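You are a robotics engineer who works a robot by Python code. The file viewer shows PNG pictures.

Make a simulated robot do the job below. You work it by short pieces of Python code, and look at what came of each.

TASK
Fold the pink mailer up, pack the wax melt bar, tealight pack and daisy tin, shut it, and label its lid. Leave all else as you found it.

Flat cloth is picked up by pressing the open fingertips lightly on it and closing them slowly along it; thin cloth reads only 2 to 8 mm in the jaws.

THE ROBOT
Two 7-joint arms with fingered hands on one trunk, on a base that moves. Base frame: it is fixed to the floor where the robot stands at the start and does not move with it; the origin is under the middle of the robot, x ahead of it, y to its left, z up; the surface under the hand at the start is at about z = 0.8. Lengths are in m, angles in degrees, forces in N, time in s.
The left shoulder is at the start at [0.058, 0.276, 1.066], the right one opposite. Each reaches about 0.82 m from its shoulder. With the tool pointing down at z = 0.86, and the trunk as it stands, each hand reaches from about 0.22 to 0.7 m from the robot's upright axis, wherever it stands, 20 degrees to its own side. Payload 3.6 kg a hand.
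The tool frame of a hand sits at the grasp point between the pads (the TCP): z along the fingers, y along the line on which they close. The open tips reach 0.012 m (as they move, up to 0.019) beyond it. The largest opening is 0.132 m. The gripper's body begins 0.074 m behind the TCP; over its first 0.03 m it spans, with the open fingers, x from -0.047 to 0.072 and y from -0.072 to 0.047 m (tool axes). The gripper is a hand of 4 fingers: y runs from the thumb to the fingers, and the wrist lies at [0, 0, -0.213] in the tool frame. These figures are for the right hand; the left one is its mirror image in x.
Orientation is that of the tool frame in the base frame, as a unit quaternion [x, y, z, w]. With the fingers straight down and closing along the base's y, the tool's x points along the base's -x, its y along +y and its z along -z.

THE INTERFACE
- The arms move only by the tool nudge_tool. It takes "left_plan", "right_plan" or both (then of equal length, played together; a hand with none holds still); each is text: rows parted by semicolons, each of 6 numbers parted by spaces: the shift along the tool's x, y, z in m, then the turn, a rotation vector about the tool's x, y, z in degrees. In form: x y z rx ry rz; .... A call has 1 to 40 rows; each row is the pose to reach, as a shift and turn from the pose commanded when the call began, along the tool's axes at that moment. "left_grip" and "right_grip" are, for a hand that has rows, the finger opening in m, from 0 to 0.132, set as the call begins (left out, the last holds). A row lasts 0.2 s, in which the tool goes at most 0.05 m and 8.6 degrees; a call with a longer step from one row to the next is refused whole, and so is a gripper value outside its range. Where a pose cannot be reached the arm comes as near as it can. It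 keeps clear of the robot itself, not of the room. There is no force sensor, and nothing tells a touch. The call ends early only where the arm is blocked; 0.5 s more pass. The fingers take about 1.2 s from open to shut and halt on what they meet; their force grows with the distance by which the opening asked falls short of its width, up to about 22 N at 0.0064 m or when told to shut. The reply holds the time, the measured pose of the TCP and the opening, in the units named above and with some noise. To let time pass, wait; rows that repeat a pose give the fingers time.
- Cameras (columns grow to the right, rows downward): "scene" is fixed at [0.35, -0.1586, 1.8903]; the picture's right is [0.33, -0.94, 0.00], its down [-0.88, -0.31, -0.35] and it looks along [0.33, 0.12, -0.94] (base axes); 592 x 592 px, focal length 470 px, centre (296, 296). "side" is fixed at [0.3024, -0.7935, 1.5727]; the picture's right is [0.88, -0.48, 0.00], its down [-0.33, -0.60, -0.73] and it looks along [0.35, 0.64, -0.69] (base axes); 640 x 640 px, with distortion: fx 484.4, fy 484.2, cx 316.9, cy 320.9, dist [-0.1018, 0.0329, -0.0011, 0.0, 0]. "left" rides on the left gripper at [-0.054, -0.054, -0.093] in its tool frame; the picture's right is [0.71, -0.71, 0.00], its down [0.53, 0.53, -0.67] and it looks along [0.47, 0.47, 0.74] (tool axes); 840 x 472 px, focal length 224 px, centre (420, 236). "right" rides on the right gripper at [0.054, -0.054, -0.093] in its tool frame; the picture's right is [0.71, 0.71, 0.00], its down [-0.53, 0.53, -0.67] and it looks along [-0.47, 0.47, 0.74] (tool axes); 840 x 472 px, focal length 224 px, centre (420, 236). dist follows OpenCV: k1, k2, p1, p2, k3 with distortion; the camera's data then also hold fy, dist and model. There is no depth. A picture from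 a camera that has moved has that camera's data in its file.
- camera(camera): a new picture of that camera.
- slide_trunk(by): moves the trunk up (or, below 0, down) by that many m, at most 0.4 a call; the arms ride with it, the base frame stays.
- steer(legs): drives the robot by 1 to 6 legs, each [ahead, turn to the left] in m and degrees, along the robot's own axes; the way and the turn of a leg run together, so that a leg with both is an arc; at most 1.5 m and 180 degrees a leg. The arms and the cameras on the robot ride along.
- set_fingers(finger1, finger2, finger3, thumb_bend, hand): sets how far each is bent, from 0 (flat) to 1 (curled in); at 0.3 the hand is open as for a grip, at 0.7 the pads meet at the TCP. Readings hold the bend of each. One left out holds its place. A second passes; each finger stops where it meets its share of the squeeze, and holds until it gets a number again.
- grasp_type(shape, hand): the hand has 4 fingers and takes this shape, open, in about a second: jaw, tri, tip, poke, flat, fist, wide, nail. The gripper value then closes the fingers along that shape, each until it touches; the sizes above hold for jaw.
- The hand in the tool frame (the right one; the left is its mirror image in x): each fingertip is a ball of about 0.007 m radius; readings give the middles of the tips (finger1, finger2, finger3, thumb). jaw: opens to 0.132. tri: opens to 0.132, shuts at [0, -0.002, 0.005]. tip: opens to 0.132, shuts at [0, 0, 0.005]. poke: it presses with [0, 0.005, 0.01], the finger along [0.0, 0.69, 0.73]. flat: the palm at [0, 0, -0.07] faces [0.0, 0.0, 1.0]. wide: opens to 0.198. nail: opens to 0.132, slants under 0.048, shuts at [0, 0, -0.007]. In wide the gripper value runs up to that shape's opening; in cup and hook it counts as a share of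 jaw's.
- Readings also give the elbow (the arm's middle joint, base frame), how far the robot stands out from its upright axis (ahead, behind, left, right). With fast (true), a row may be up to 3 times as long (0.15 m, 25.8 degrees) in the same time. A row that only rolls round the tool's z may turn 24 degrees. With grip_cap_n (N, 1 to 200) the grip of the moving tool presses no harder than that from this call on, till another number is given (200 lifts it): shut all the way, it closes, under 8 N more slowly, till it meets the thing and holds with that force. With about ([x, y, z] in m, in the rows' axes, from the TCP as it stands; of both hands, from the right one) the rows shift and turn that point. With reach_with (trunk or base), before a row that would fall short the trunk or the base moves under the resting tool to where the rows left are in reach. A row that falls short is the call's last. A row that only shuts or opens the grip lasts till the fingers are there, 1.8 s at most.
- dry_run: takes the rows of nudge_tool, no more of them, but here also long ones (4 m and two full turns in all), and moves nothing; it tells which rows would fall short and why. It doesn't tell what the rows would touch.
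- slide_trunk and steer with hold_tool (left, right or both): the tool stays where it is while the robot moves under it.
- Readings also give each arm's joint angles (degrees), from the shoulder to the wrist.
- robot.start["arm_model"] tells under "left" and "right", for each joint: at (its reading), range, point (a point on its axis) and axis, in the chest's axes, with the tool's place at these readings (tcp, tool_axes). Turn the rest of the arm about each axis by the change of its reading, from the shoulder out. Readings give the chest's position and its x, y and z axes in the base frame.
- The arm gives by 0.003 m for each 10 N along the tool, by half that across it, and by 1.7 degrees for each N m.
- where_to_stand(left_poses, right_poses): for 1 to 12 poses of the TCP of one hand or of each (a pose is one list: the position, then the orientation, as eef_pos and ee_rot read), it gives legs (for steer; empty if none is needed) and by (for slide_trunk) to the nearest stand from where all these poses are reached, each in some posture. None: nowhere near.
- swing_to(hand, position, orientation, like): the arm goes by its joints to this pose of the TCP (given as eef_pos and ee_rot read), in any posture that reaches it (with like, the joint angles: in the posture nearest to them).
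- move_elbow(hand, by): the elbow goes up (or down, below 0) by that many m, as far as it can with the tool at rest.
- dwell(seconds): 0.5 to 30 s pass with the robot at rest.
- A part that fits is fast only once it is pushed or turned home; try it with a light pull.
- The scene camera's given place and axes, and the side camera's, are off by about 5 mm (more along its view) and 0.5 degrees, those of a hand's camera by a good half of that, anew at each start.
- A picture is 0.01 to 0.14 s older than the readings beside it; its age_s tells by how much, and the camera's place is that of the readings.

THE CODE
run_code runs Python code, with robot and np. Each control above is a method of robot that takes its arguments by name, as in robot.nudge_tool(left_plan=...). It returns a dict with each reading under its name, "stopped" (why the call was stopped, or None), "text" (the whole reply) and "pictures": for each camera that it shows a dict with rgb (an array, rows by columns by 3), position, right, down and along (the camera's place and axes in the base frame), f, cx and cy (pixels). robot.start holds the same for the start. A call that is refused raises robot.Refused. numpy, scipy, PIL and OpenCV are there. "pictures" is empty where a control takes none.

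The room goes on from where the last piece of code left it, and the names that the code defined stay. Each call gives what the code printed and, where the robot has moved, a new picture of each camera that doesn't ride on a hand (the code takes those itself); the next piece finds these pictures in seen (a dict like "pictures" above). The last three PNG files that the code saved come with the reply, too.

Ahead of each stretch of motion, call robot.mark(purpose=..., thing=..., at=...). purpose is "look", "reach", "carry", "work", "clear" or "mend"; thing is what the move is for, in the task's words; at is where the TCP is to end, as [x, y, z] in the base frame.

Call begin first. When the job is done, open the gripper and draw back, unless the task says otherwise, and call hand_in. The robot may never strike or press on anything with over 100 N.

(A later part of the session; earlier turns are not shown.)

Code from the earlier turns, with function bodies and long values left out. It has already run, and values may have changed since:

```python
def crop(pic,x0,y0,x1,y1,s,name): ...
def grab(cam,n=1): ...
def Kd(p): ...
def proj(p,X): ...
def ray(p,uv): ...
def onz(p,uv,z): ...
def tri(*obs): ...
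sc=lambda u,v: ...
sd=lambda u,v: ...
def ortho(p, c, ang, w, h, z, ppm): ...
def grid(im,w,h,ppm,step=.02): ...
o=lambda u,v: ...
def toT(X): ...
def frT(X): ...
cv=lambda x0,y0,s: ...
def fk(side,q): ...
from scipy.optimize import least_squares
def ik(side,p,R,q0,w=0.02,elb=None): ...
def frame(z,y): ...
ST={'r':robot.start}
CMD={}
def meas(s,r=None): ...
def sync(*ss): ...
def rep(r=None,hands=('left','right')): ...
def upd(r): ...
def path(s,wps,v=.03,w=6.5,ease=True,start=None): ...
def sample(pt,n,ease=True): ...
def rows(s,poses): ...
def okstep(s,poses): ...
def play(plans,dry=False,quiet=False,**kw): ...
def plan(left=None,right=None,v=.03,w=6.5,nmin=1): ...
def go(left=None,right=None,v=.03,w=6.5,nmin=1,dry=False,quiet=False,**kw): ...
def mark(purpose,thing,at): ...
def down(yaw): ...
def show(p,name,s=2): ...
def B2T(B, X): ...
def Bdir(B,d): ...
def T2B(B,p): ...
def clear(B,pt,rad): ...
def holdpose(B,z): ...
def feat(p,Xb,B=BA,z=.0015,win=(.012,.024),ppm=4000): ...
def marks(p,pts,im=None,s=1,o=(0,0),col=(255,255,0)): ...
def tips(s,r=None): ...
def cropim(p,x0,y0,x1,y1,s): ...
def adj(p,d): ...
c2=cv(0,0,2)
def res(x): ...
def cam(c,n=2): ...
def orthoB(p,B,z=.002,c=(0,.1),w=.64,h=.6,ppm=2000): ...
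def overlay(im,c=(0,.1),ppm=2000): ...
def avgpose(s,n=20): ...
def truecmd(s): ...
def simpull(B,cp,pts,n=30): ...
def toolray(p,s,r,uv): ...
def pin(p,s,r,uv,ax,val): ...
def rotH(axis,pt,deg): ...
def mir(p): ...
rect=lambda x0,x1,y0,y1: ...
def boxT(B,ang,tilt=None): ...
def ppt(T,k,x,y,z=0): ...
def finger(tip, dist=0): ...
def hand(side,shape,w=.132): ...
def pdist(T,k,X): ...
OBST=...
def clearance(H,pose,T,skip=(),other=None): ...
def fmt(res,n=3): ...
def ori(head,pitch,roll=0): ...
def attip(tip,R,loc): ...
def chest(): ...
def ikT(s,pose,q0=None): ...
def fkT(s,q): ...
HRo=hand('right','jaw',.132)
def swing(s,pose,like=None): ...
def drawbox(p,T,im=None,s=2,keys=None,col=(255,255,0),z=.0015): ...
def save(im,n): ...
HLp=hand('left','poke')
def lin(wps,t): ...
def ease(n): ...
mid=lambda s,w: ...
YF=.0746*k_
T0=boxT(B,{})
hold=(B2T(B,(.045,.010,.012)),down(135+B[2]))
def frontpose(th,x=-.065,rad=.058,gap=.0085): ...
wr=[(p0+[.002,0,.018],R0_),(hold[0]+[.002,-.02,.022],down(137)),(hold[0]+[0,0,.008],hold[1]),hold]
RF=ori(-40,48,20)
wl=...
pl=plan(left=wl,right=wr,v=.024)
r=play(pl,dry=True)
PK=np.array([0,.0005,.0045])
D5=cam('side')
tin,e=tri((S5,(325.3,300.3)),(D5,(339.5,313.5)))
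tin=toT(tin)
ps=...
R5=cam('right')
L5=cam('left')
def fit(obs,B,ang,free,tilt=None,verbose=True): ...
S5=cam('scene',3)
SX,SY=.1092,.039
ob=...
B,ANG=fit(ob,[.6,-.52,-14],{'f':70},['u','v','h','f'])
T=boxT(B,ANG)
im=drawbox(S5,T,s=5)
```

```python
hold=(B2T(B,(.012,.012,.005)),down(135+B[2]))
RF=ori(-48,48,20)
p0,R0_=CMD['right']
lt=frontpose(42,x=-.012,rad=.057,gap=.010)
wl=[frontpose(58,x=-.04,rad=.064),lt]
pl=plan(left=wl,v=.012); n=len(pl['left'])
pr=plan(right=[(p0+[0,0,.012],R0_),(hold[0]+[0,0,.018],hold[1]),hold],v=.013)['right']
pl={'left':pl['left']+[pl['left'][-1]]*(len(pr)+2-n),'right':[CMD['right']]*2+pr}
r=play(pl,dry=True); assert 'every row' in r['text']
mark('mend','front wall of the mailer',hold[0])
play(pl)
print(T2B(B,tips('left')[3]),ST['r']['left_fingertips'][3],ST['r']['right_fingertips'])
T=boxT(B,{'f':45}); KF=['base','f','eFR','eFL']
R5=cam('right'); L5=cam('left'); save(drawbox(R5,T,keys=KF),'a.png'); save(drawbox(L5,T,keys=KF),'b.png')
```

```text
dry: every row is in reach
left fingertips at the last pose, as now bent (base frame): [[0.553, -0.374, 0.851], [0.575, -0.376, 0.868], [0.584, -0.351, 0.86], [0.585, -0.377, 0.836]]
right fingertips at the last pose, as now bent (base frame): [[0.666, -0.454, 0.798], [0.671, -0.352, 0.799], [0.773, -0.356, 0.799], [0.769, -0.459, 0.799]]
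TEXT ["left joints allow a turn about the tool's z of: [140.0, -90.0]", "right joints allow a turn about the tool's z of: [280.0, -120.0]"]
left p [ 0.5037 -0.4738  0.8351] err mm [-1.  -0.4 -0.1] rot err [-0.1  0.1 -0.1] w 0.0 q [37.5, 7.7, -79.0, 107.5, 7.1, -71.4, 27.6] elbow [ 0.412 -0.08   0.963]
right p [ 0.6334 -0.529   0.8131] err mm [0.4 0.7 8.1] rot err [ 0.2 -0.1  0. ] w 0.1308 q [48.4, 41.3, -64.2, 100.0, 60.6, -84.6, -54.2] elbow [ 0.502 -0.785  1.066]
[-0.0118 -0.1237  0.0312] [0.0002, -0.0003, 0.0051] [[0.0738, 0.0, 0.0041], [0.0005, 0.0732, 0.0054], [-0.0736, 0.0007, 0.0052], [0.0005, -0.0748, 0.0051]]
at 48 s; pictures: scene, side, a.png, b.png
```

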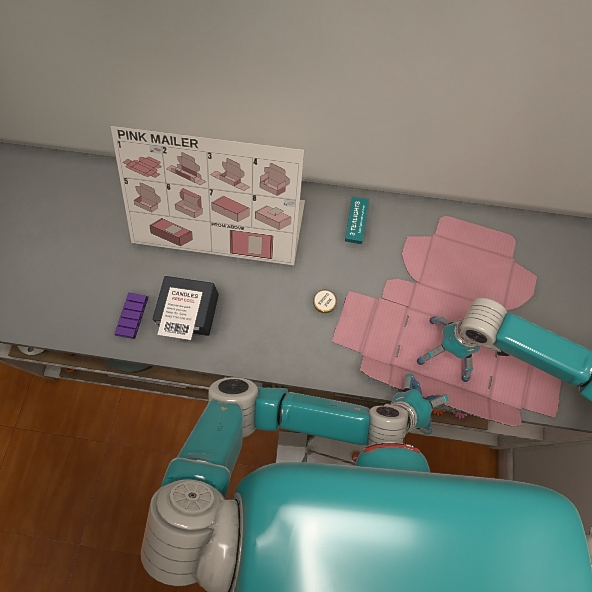

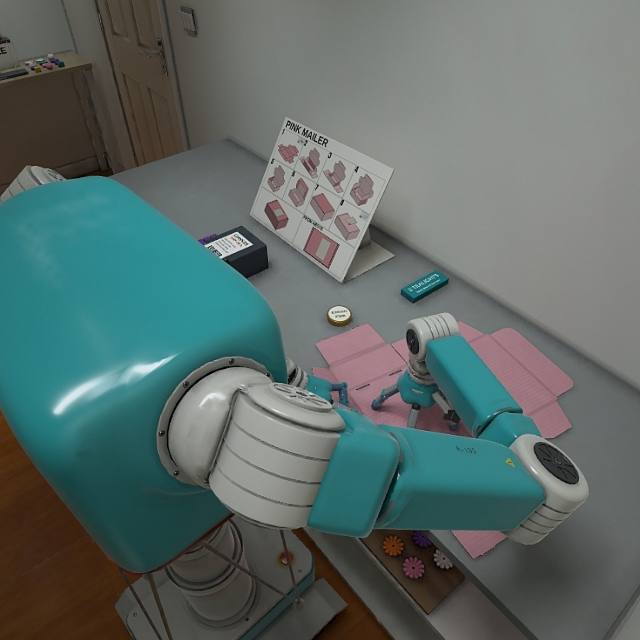

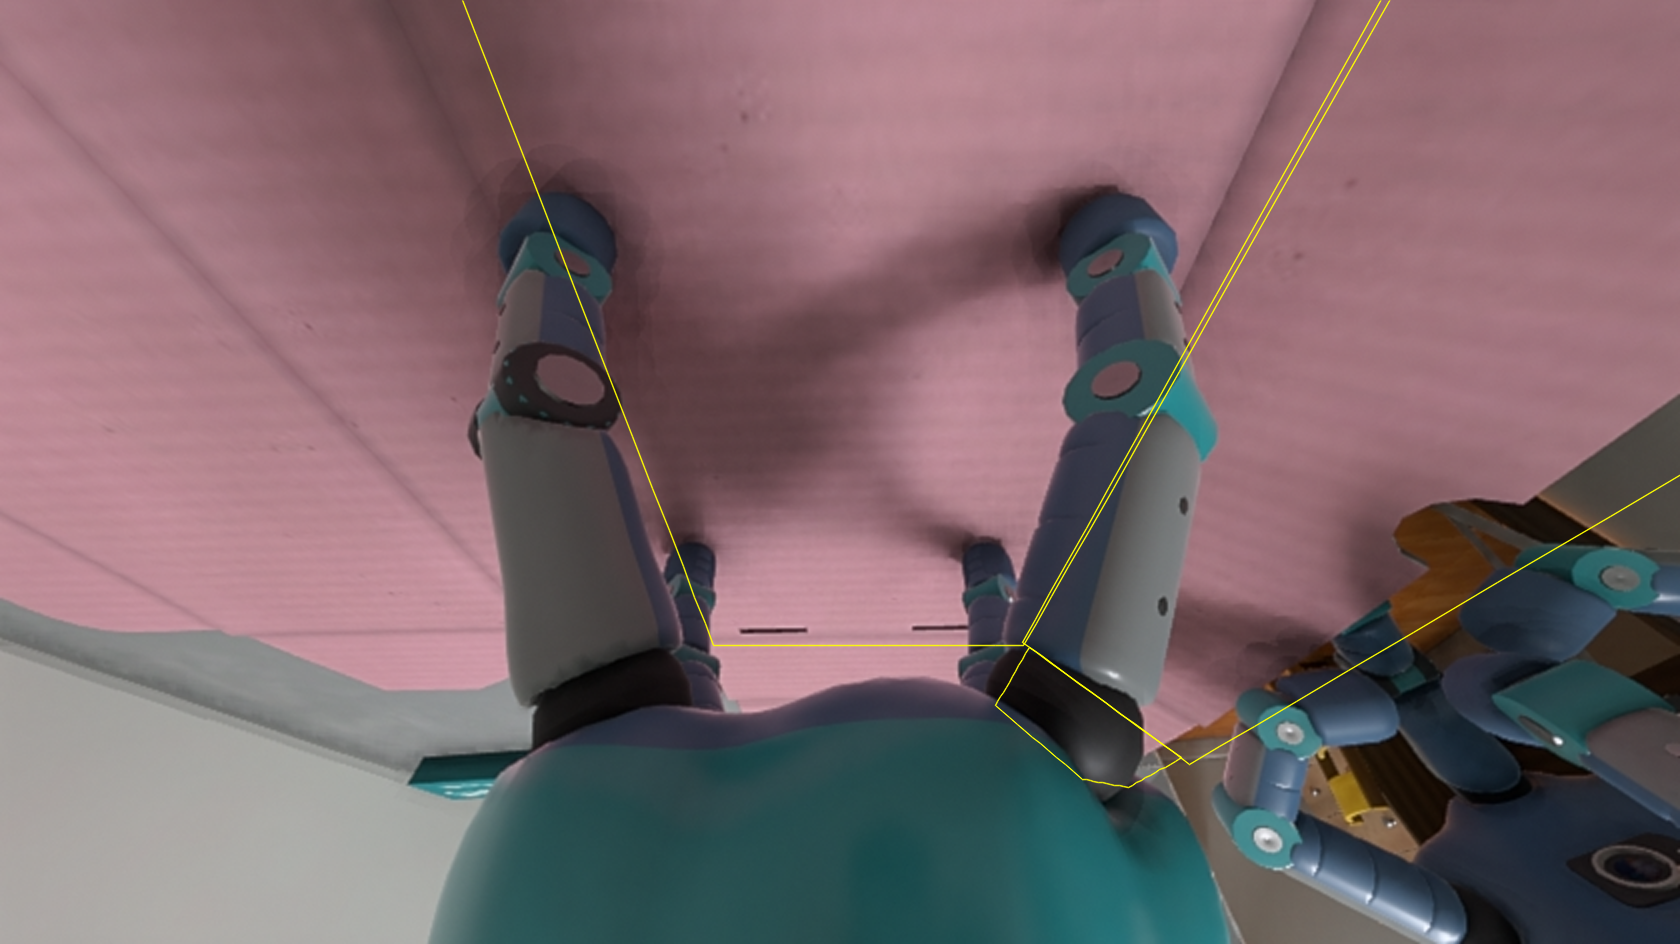

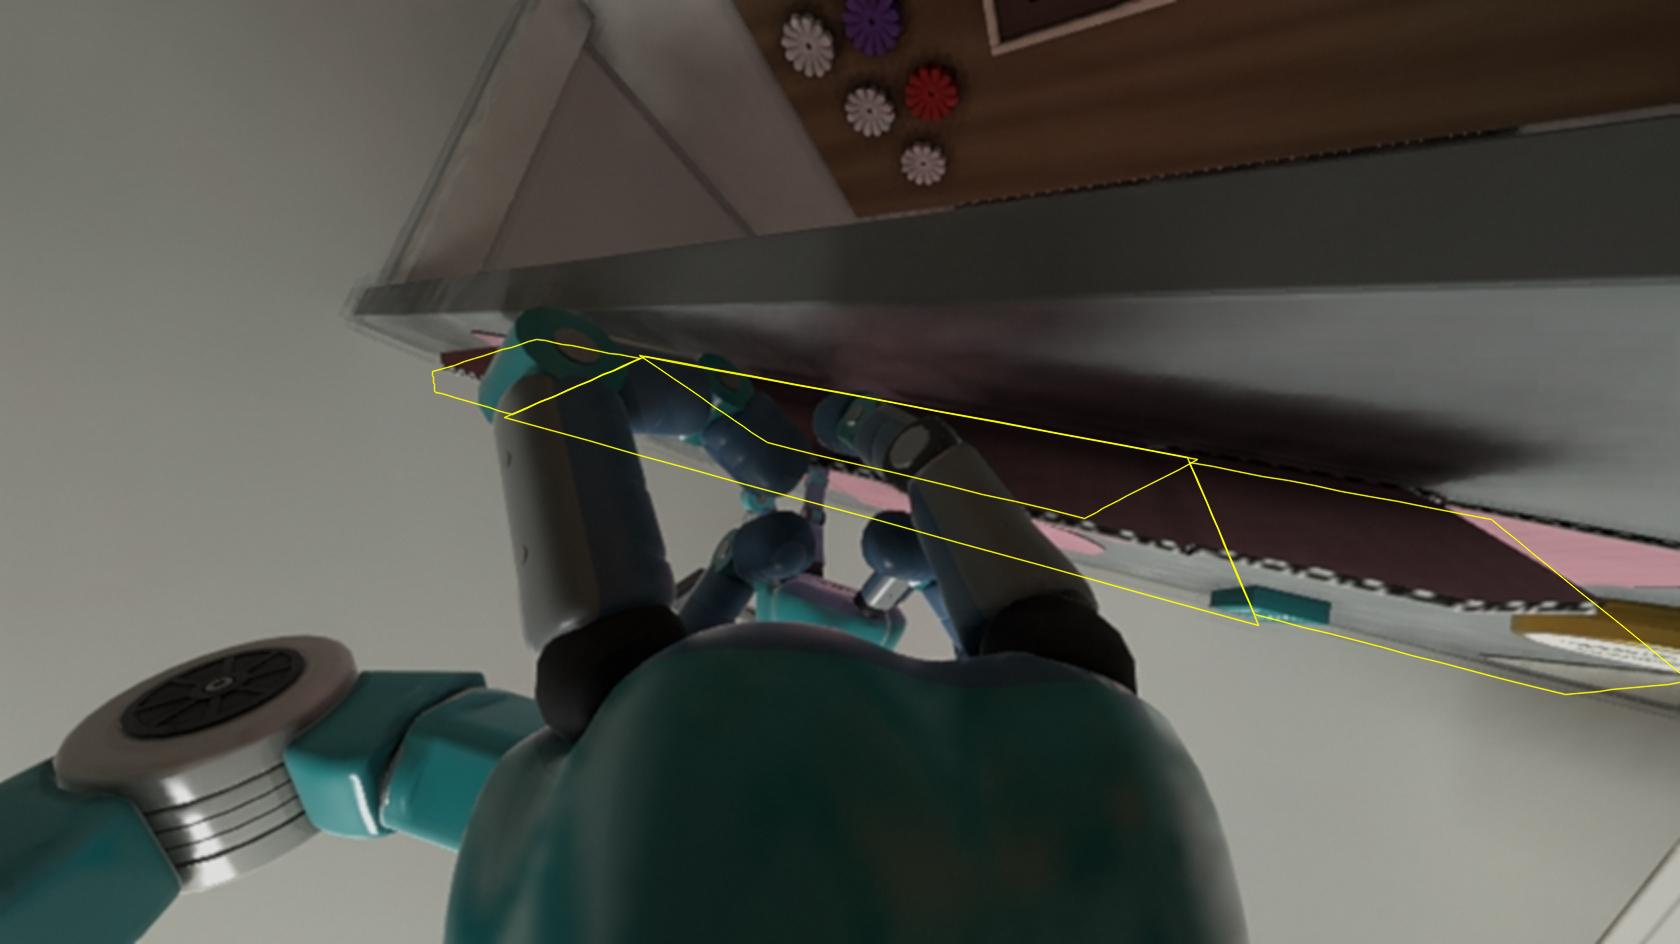

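```python
FT=[(-.1,-.1447),(.1,-.1447)]
ob=[(R5,'base',(-SX,SY),c2(773,630)),(R5,'base',(-SX,-SY+.0148),c2(912,628)),(R5,'base',[(-.1,-YF),(.1,-YF)],c2(1313,5)),(R5,'base',[(-.1,-YF),(.1,-YF)],c2(1200,250)),
    (R5,'f',FT,c2(1660,405)),(R5,'f',FT,c2(1545,492)),(R5,'f',FT,c2(1200,724)),(L5,'f',FT,c2(1150,540)),(L5,'f',FT,c2(850,472)),(L5,'eFL',(-.182,-.128),c2(1598,606)),(L5,'eFR',(.182,-.128),c2(440,355))]
B,ANG=fit(ob,B,{'f':35},['u','v','h','f']); T=boxT(B,ANG)
print(pdist(T,'f',tips('left'))-.007,T2B(B,meas('right')[0]))
print(fmt(clearance(HLp,meas('left'),T),4))
crop(R5,620,230,780,380,7,'a.png'); save(drawbox(L5,T,keys=KF),'b.png')
```

```text
{'u': np.float64(629.8), 'v': np.float64(-525.6), 'h': np.float64(-11.3), 'f': np.float64(34.5)} res [ 0.4 -0.4  0.1 -0.4 -0.5 -0.1  1.4  2.1  0.2  0.6 -0.2  1.1  1.3 -0.8  1. ]
[ 0.0242  0.0193  0.0097 -0.0006] [0.0026 0.0042 0.0131]
thtip/f:-3 thtip/table:27 f3p/eFL:46 thtip/base:57
at 48 s; pictures: a.png, b.png
```

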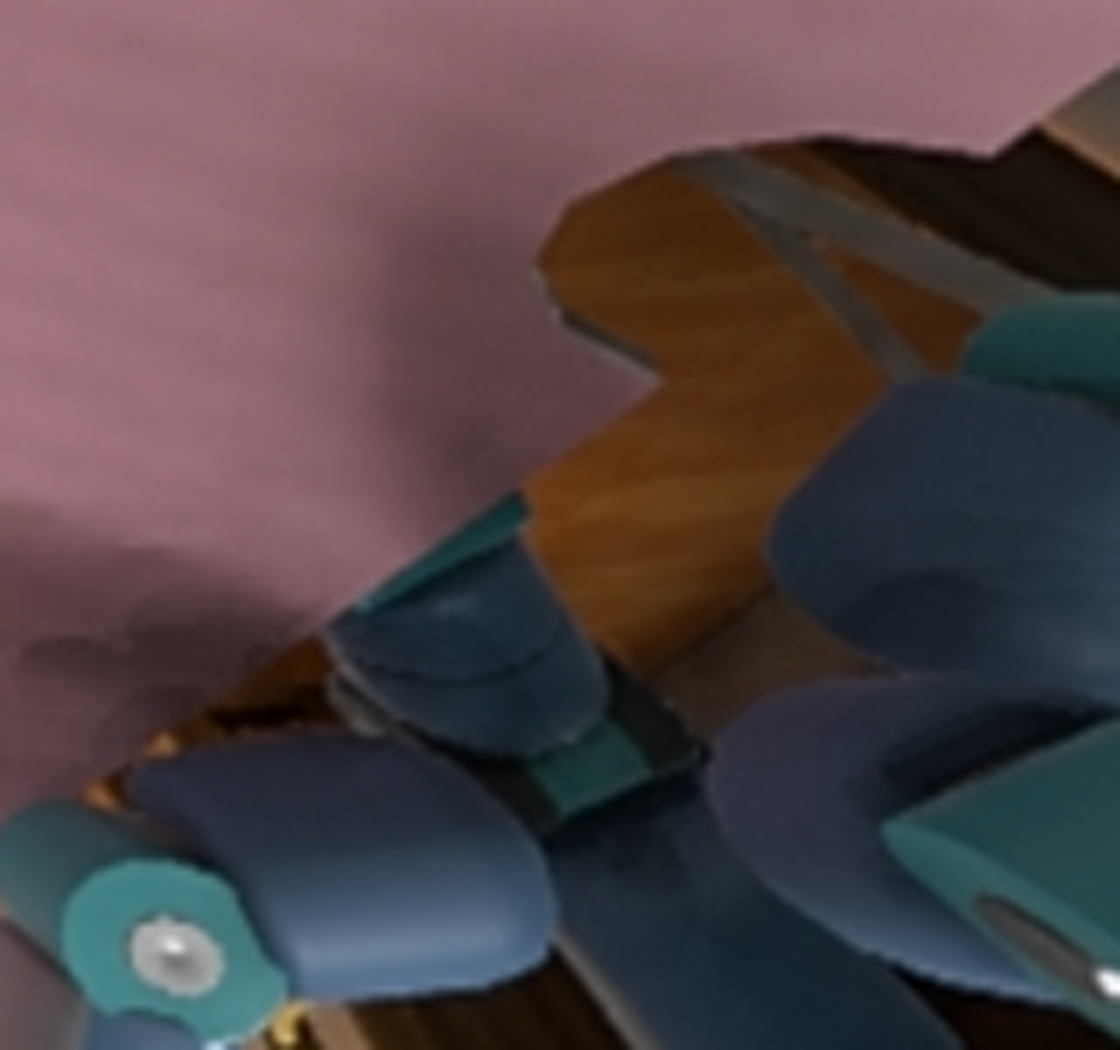

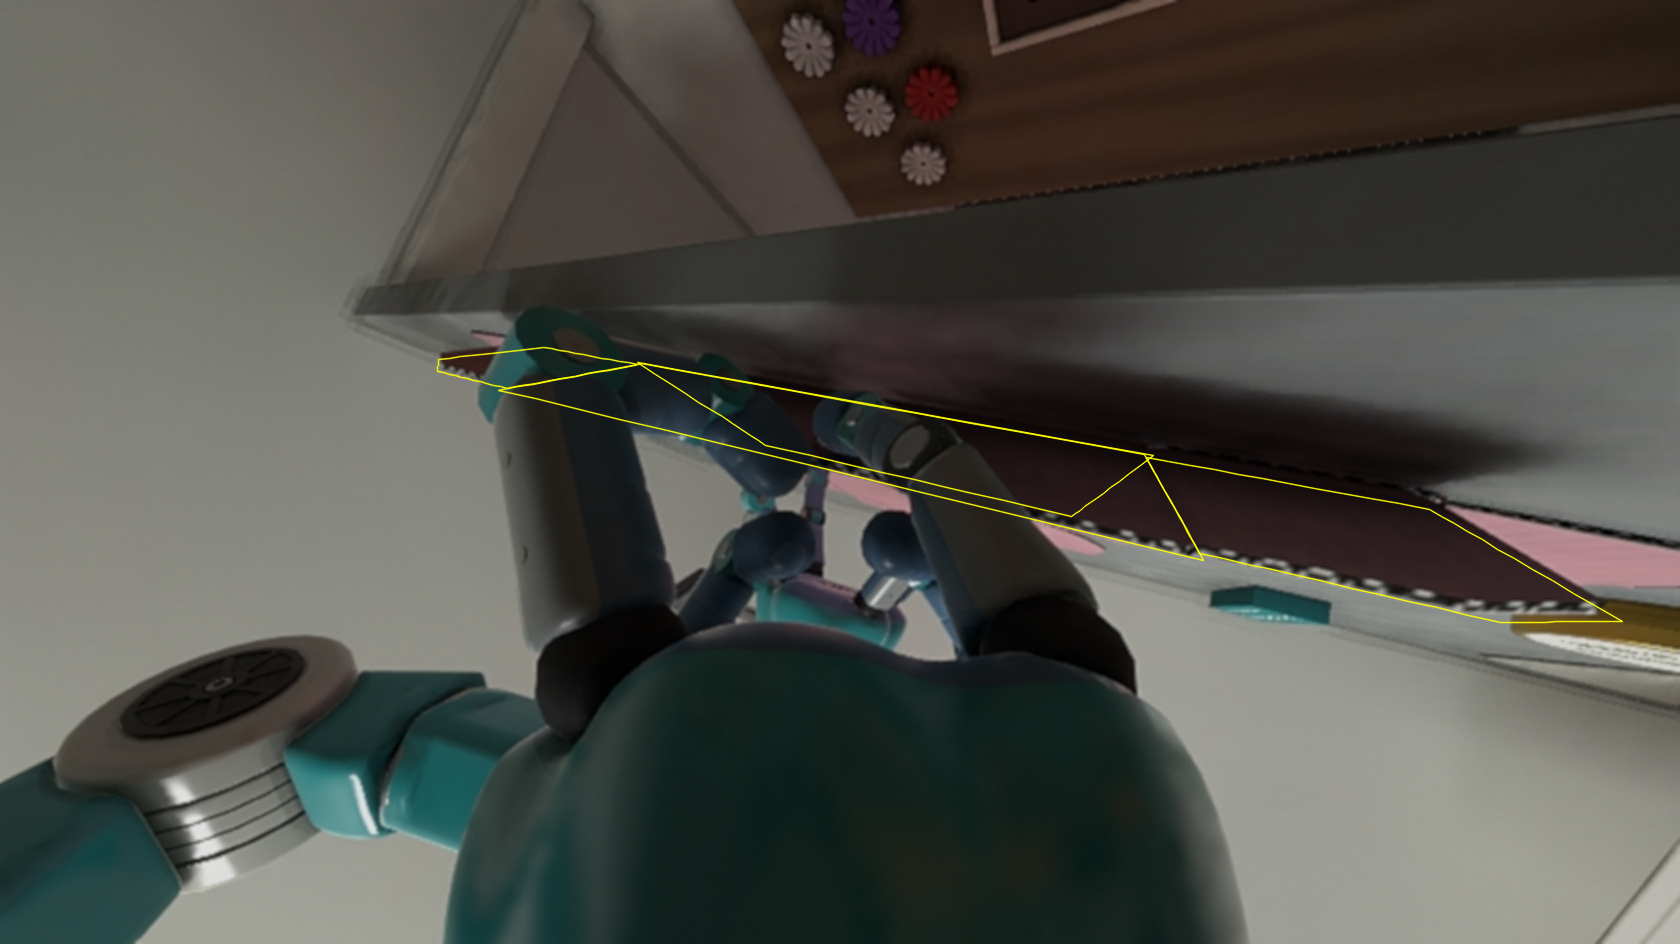

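```python
hold=(B2T(B,(.012,.040,.005)),down(135+B[2]))
RF=ori(-48,48,20)
for th in(35,60,90,110,130,140):
    T=boxT(B,{'f':th}); print(th,fmt(clearance(HLp,frontpose(th,x=-.025,rad=.056),T,skip=[('thtip','f'),('thd','f')],other=(HRo,hold)),4),'|',fmt(clearance(HRo,(hold[0]+[0,0,.009],hold[1]),T,skip=[('','base'),('','table'),('','b')]),2))
p0,R0_=CMD['right']
pr=plan(right=[(p0+[.002,0,.011],R0_),(hold[0]+[-.003,0,.012],hold[1]),hold],v=.013)['right']
ps=[frontpose(t,x=-.025,rad=.056) for t in (40,50,63,76,89,101,112,121,128,131)]
pl={'left':[CMD['left']]*(len(pr)+1)+ps,'right':pr+[hold]*(len(ps)+1)}
r=play(pl,dry=True); assert 'every row' in r['text']
mark('work','front wall of the mailer',ps[-1][0])
play(pl)
print(T2B(B,tips('left')[3]),ST['r']['left_fingertips'][3],ST['r']['right_fingertips'])
T=boxT(B,{'f':131})
R5=cam('right'); L5=cam('left'); save(drawbox(R5,T,keys=KF),'a.png'); save(drawbox(L5,T,keys=KF),'b.png')
```

```text
35 thm/f:3 thtip/table:21 f3p/eFL:44 thtip/base:49 | thtip/eBR:41 f1tip/oR:43
60 f3d/f:2 thtip/table:40 f3p/eFL:41 thtip/base:49 | thtip/eBR:41 f1tip/oR:43
90 f3m/f:2 f3p/eFL:40 thtip/base:50 thtip/table:52 | thtip/eBR:41 f1tip/oR:43
110 f3m/f:4 f3p/eFL:42 f3m/other:44 thtip/base:49 | f1p/f:36 thtip/eBR:41
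130 f3m/f:9 thtip/other:25 thtip/base:42 f3p/eFL:44 | f1p/f:13 thtip/eBR:41
140 thm/f:9 thtip/other:17 thtip/base:36 thtip/table:39 | f1m/f:4 thtip/eBR:41
dry: every row is in reach
left fingertips at the last pose, as now bent (base frame): [[0.639, -0.375, 0.868], [0.662, -0.377, 0.885], [0.67, -0.351, 0.877], [0.672, -0.376, 0.849]]
right fingertips at the last pose, as now bent (base frame): [[0.702, -0.466, 0.8], [0.704, -0.362, 0.8], [0.808, -0.363, 0.8], [0.807, -0.467, 0.799]]
TEXT ["left joints allow a turn about the tool's z of: [150.0, -60.0]", "right joints allow a turn about the tool's z of: [280.0, -110.0]"]
left p [ 0.5887 -0.4906  0.8535] err mm [-1.1 -0.7  1.1] rot err [-0.1  0.1 -0.1] w 0.0 q [46.4, 5.4, -71.6, 94.9, 18.4, -64.3, 21.3] elbow [ 0.449 -0.098  0.996]
right p [ 0.6689 -0.5446  0.8128] err mm [2.2 0.6 7.8] rot err [-0.1 -0.1 -0.1] w 0.1312 q [50.4, 41.3, -63.4, 92.6, 63.0, -82.9, -62.1] elbow [ 0.51  -0.782  1.072]
[-0.0236 -0.0447  0.0532] [0.0002, 0.0025, 0.0026] [[0.0725, 0.0, 0.0051], [0.0005, 0.0732, 0.0054], [-0.0735, 0.0, 0.0043], [-0.0002, -0.0736, 0.0047]]
at 51 s; pictures: scene, side, a.png, b.png
```

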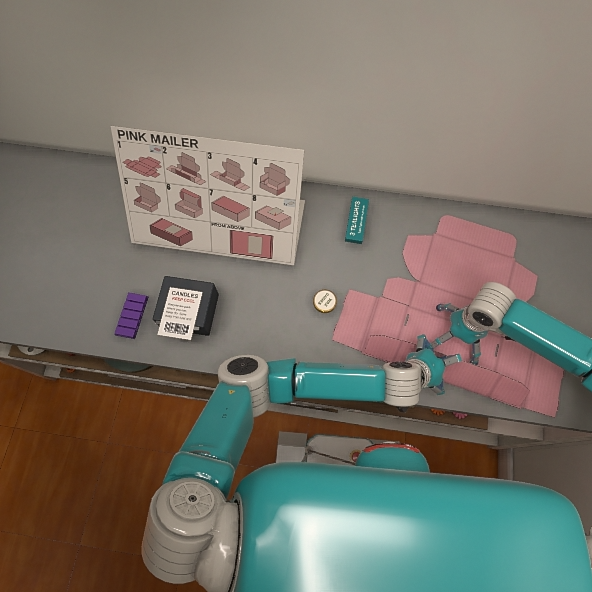

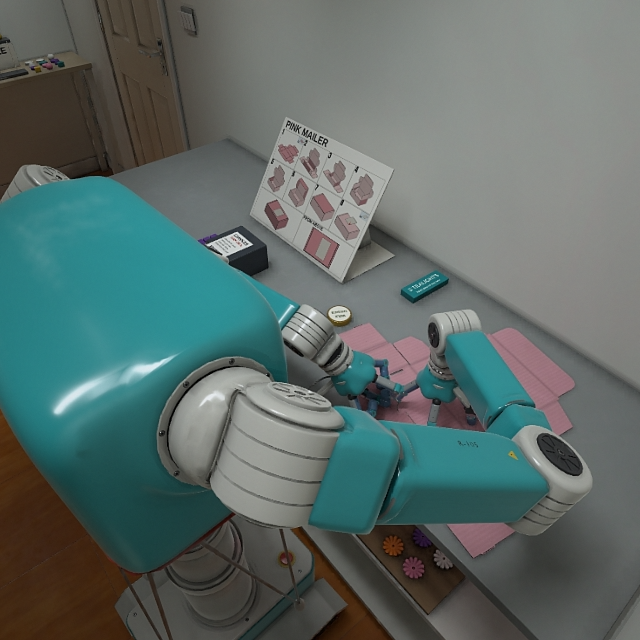

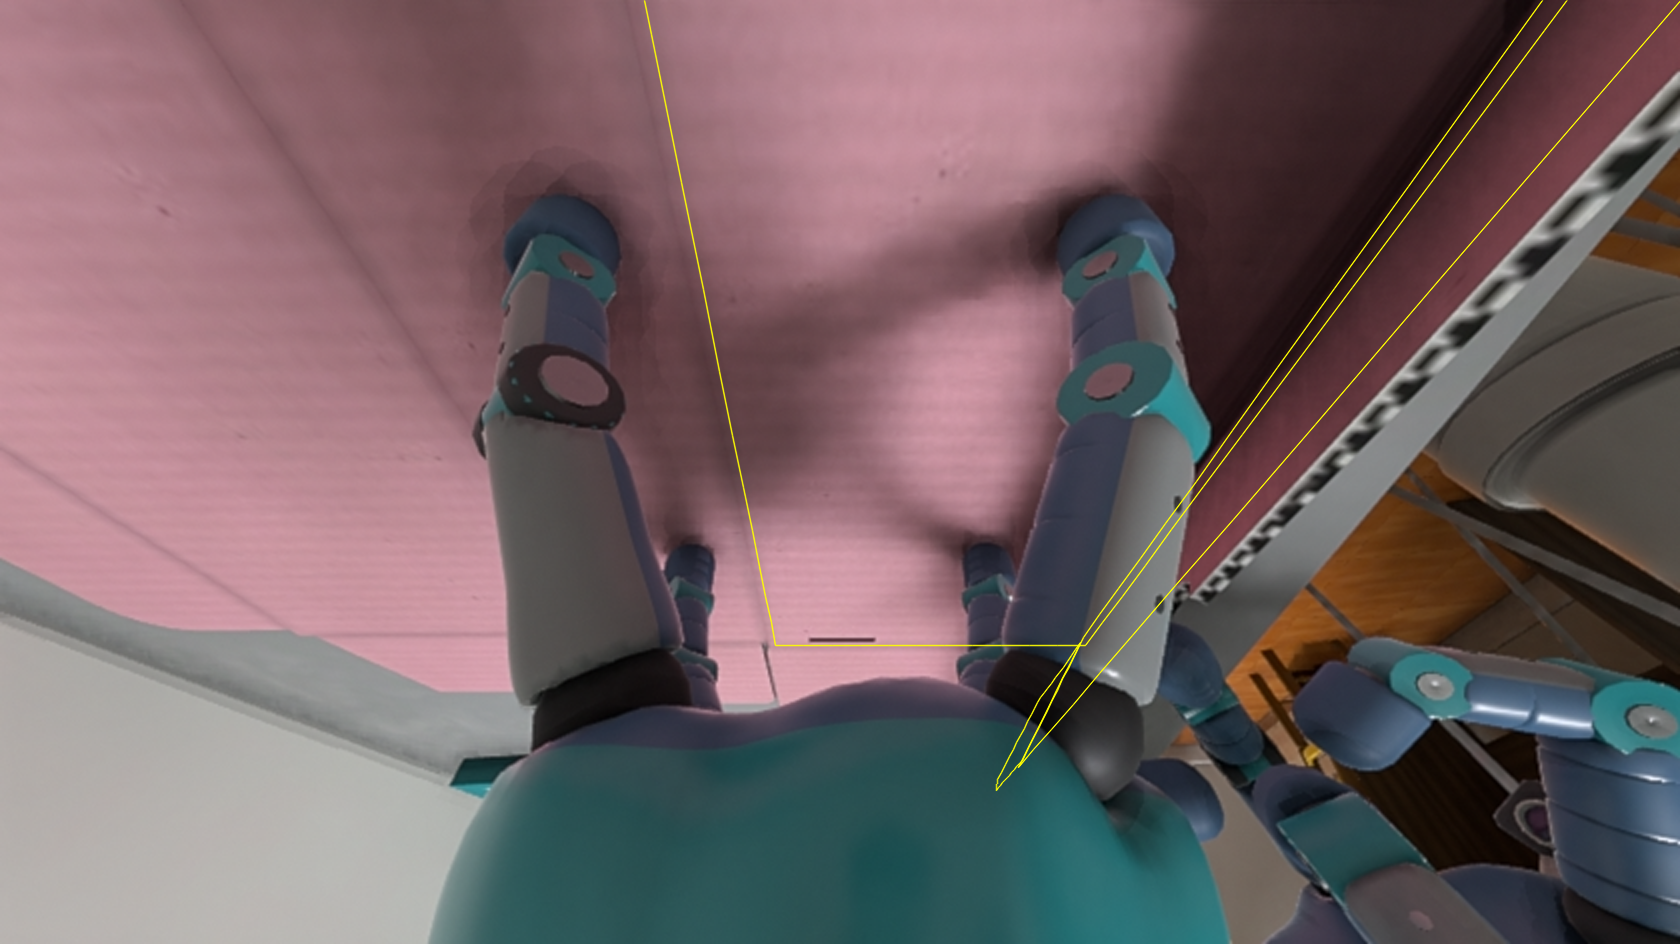

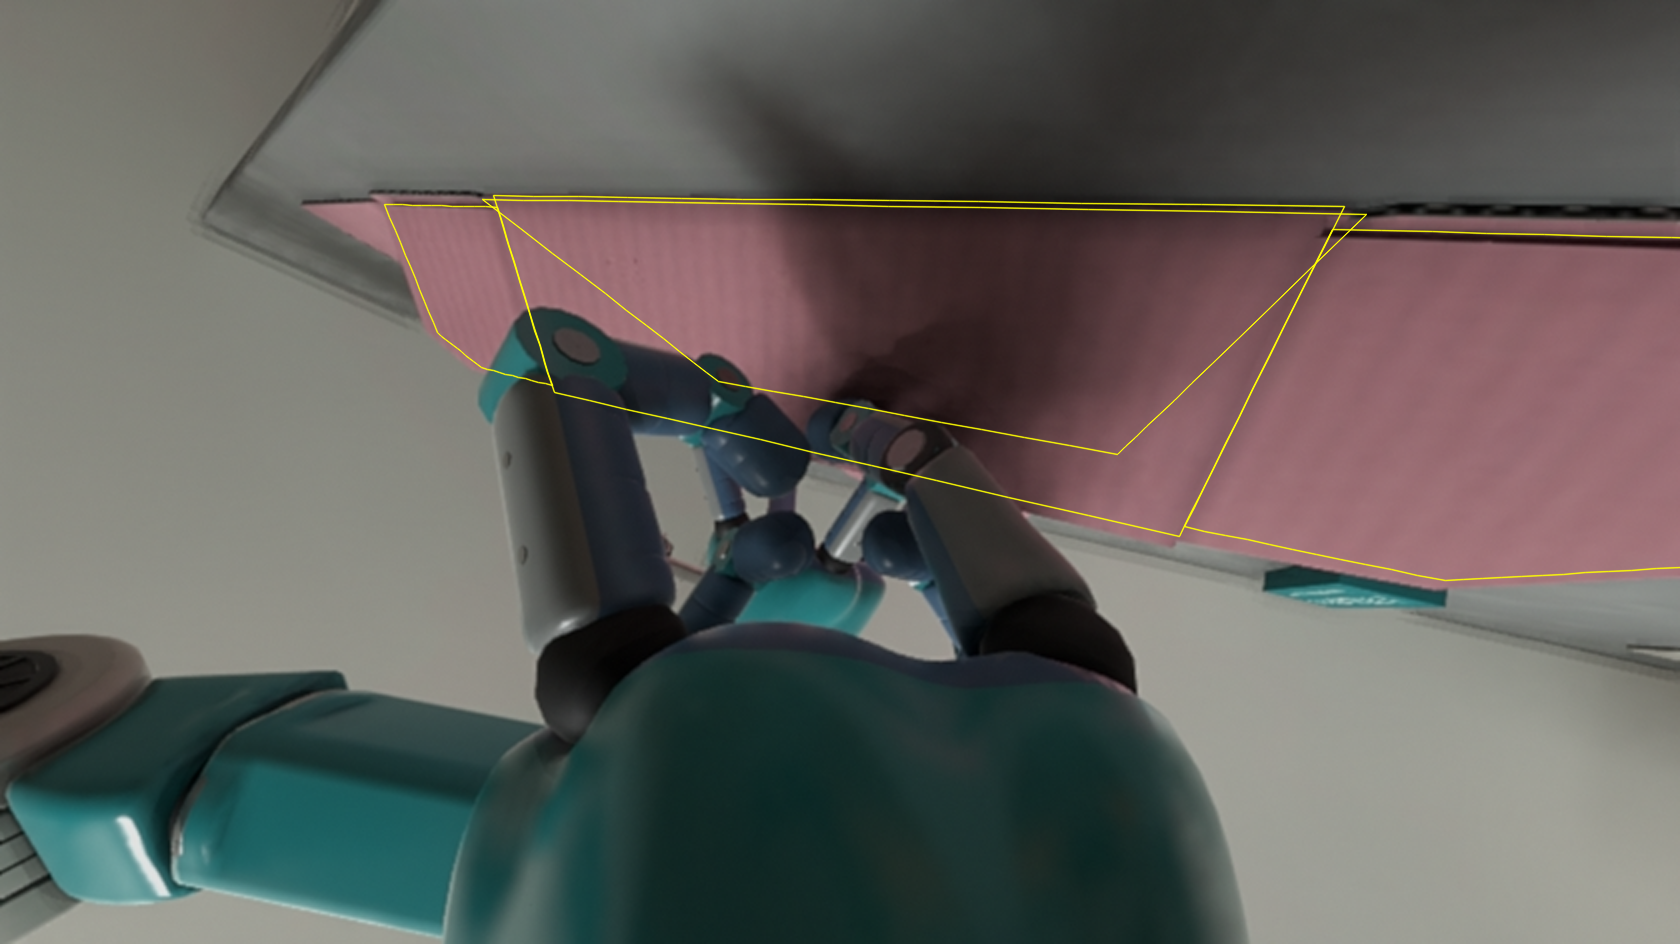

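```python
FC=[(-.1,-YF),(.1,-YF)]; BC=[(-.1,YF),(.1,YF)]
ob=[(R5,'base',(-SX,SY),c2(842,639)),(R5,'base',BC,c2(630,5)),(R5,'base',BC,c2(735,480)),(R5,'f',FT,c2(1660,110)),(R5,'f',FT,c2(1400,378)),(R5,'f',FT,c2(1230,575)),
    (L5,'f',(-.1125,-.1447),c2(1172,546)),(L5,'iR',(.2626,-.0674),c2(302,204)),(L5,'oR',(.1863,-YF),c2(371,193))]
B,ANG=fit(ob,B,{'f':125},['u','v','h','f'])
ps=[frontpose(t,x=-.025,rad=.058,gap=.011) for t in (118,104,88,72,60,55)]
mark('clear','front wall of the mailer',ps[-1][0])
play({'left':ps})
T=boxT(B,{'f':80})
R5=cam('right'); L5=cam('left'); save(drawbox(R5,T,keys=KF),'a.png'); save(drawbox(L5,T,keys=KF),'b.png')
```

```text
{'u': np.float64(632.1), 'v': np.float64(-526.2), 'h': np.float64(-11.7), 'f': np.float64(127.4)} res [-0.1 -1.1 -0.8  0.1 -0.2 -0.5  1.3  1.   0.7 -0.7  1.1  0.1  1.2]
TEXT ["left joints allow a turn about the tool's z of: [150.0, -80.0]"]
left p [ 0.5226 -0.4767  0.8464] err mm [ 1.3 -1.1  0.7] rot err [ 0.  -0.2 -0.1] w 0.0 q [39.8, 7.3, -76.8, 106.2, 10.0, -71.2, 26.3] elbow [ 0.423 -0.081  0.969]
at 54 s; pictures: scene, side, a.png, b.png
```

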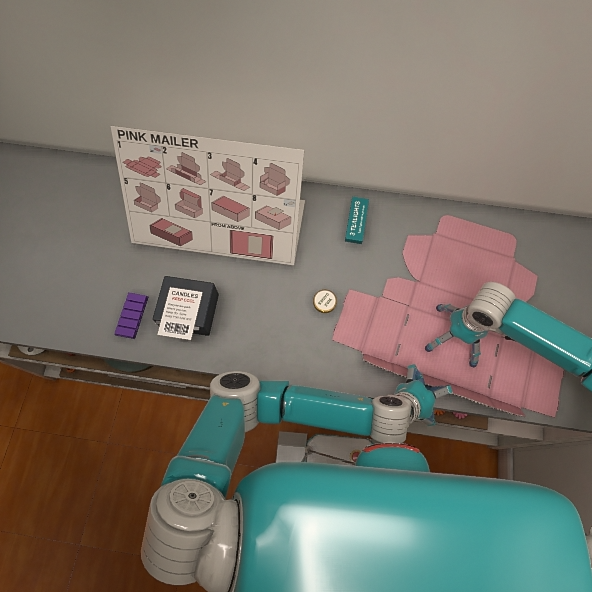

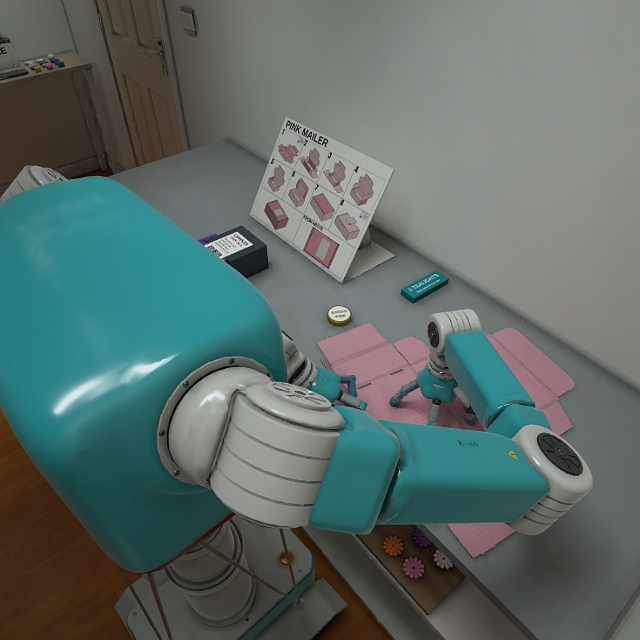

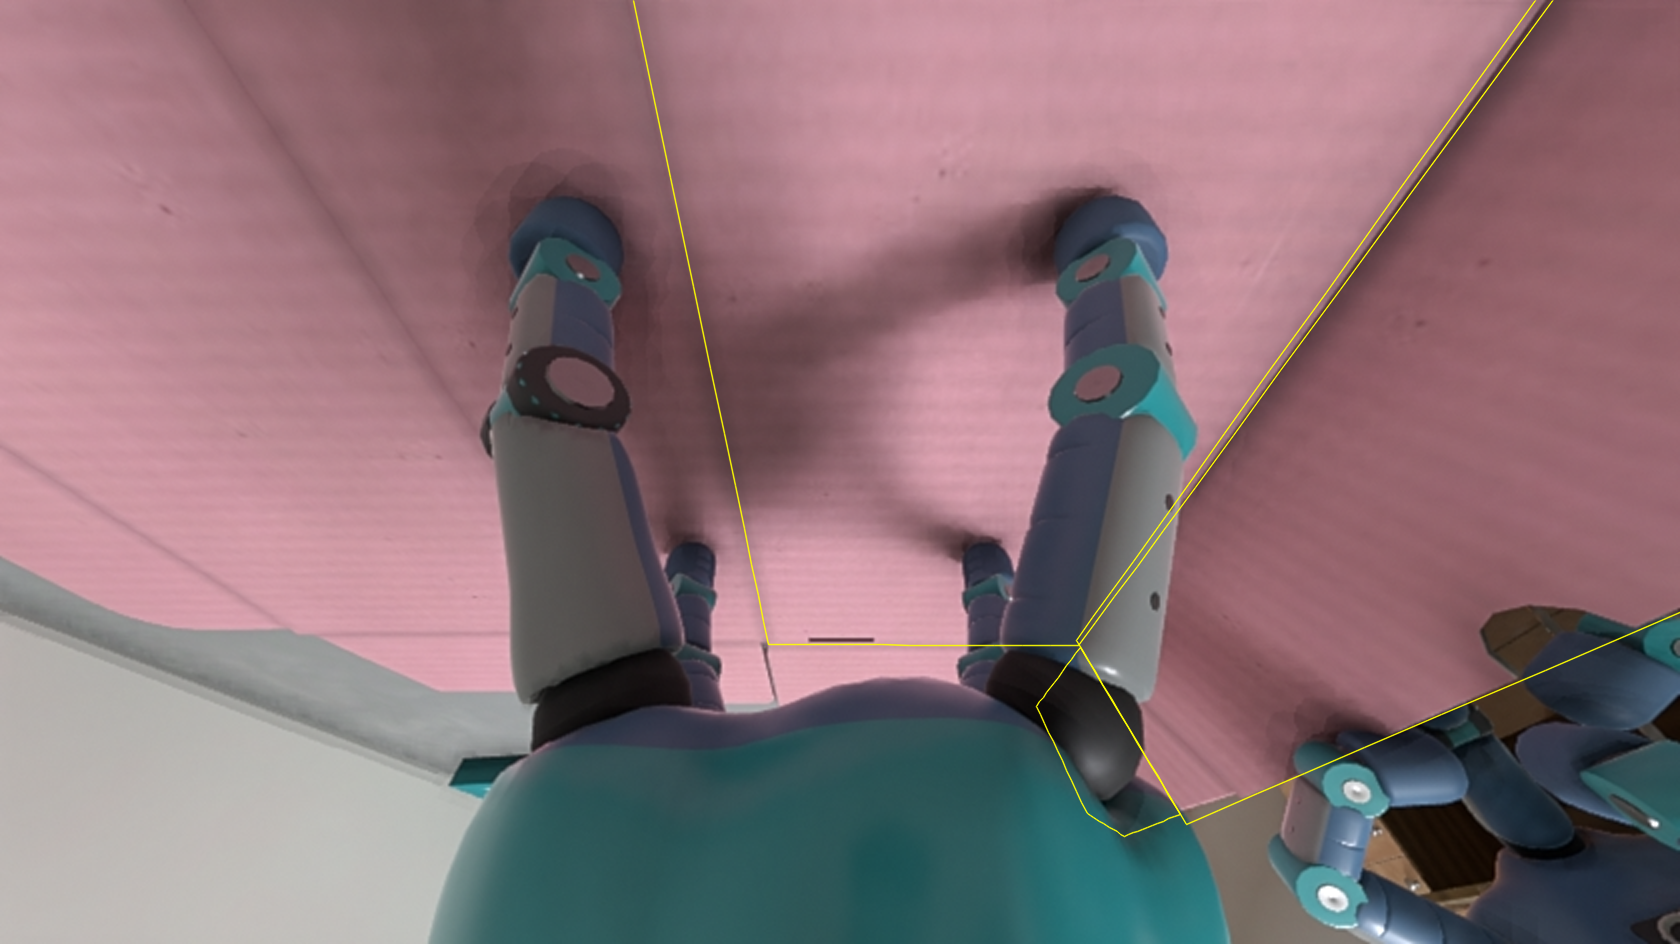

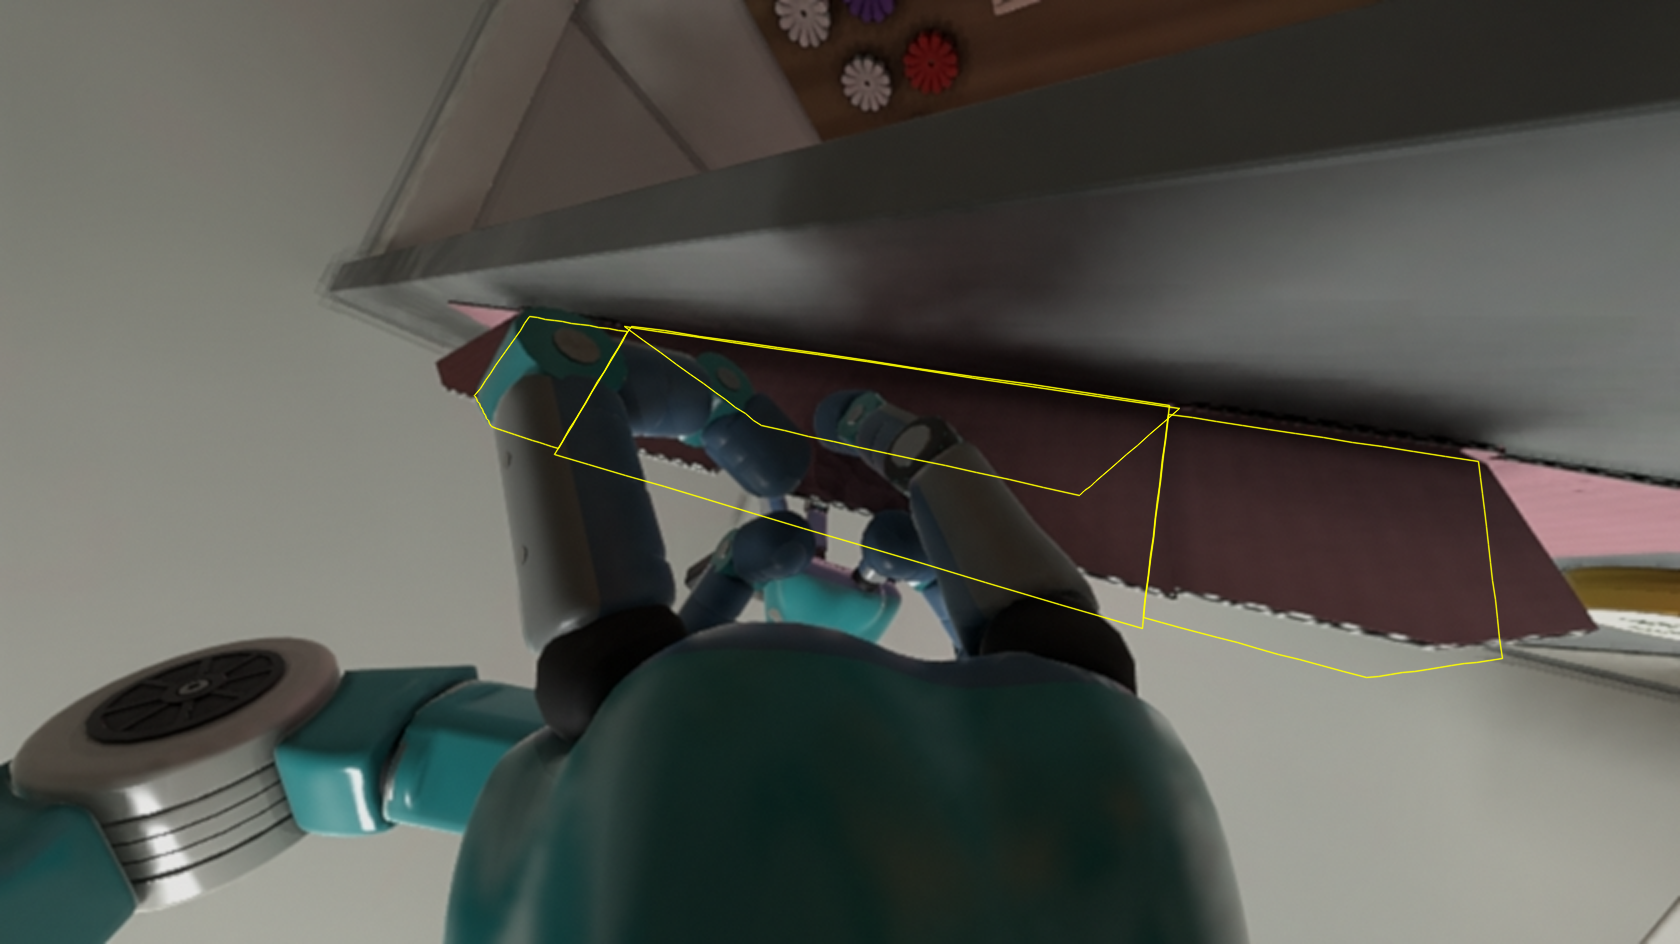

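```python
ps=[frontpose(t,x=-.025,rad=r_,gap=.011) for t,r_ in ((47,.060),(37,.066),(29,.076),(24,.086))]
print([fmt(clearance(HLp,p,None),1) for p in ps])
mark('clear','front wall of the mailer',ps[-1][0])
play({'left':ps})
T=boxT(B,{'f':45})
R5=cam('right'); L5=cam('left'); save(drawbox(R5,T,keys=KF),'a.png'); save(drawbox(L5,T,keys=KF),'b.png')
```

```text
['thtip/table:33', 'thtip/table:27', 'thtip/table:24', 'thtip/table:23']
TEXT ["left joints allow a turn about the tool's z of: [140.0, -100.0]"]
left p [ 0.4813 -0.4673  0.8293] err mm [-0.1 -0.  -0.2] rot err [ 0.  -0.2 -0.1] w 0.0 q [35.7, 8.3, -81.7, 110.3, 4.0, -73.1, 29.6] elbow [ 0.401 -0.076  0.955]
at 55 s; pictures: scene, side, a.png, b.png
```

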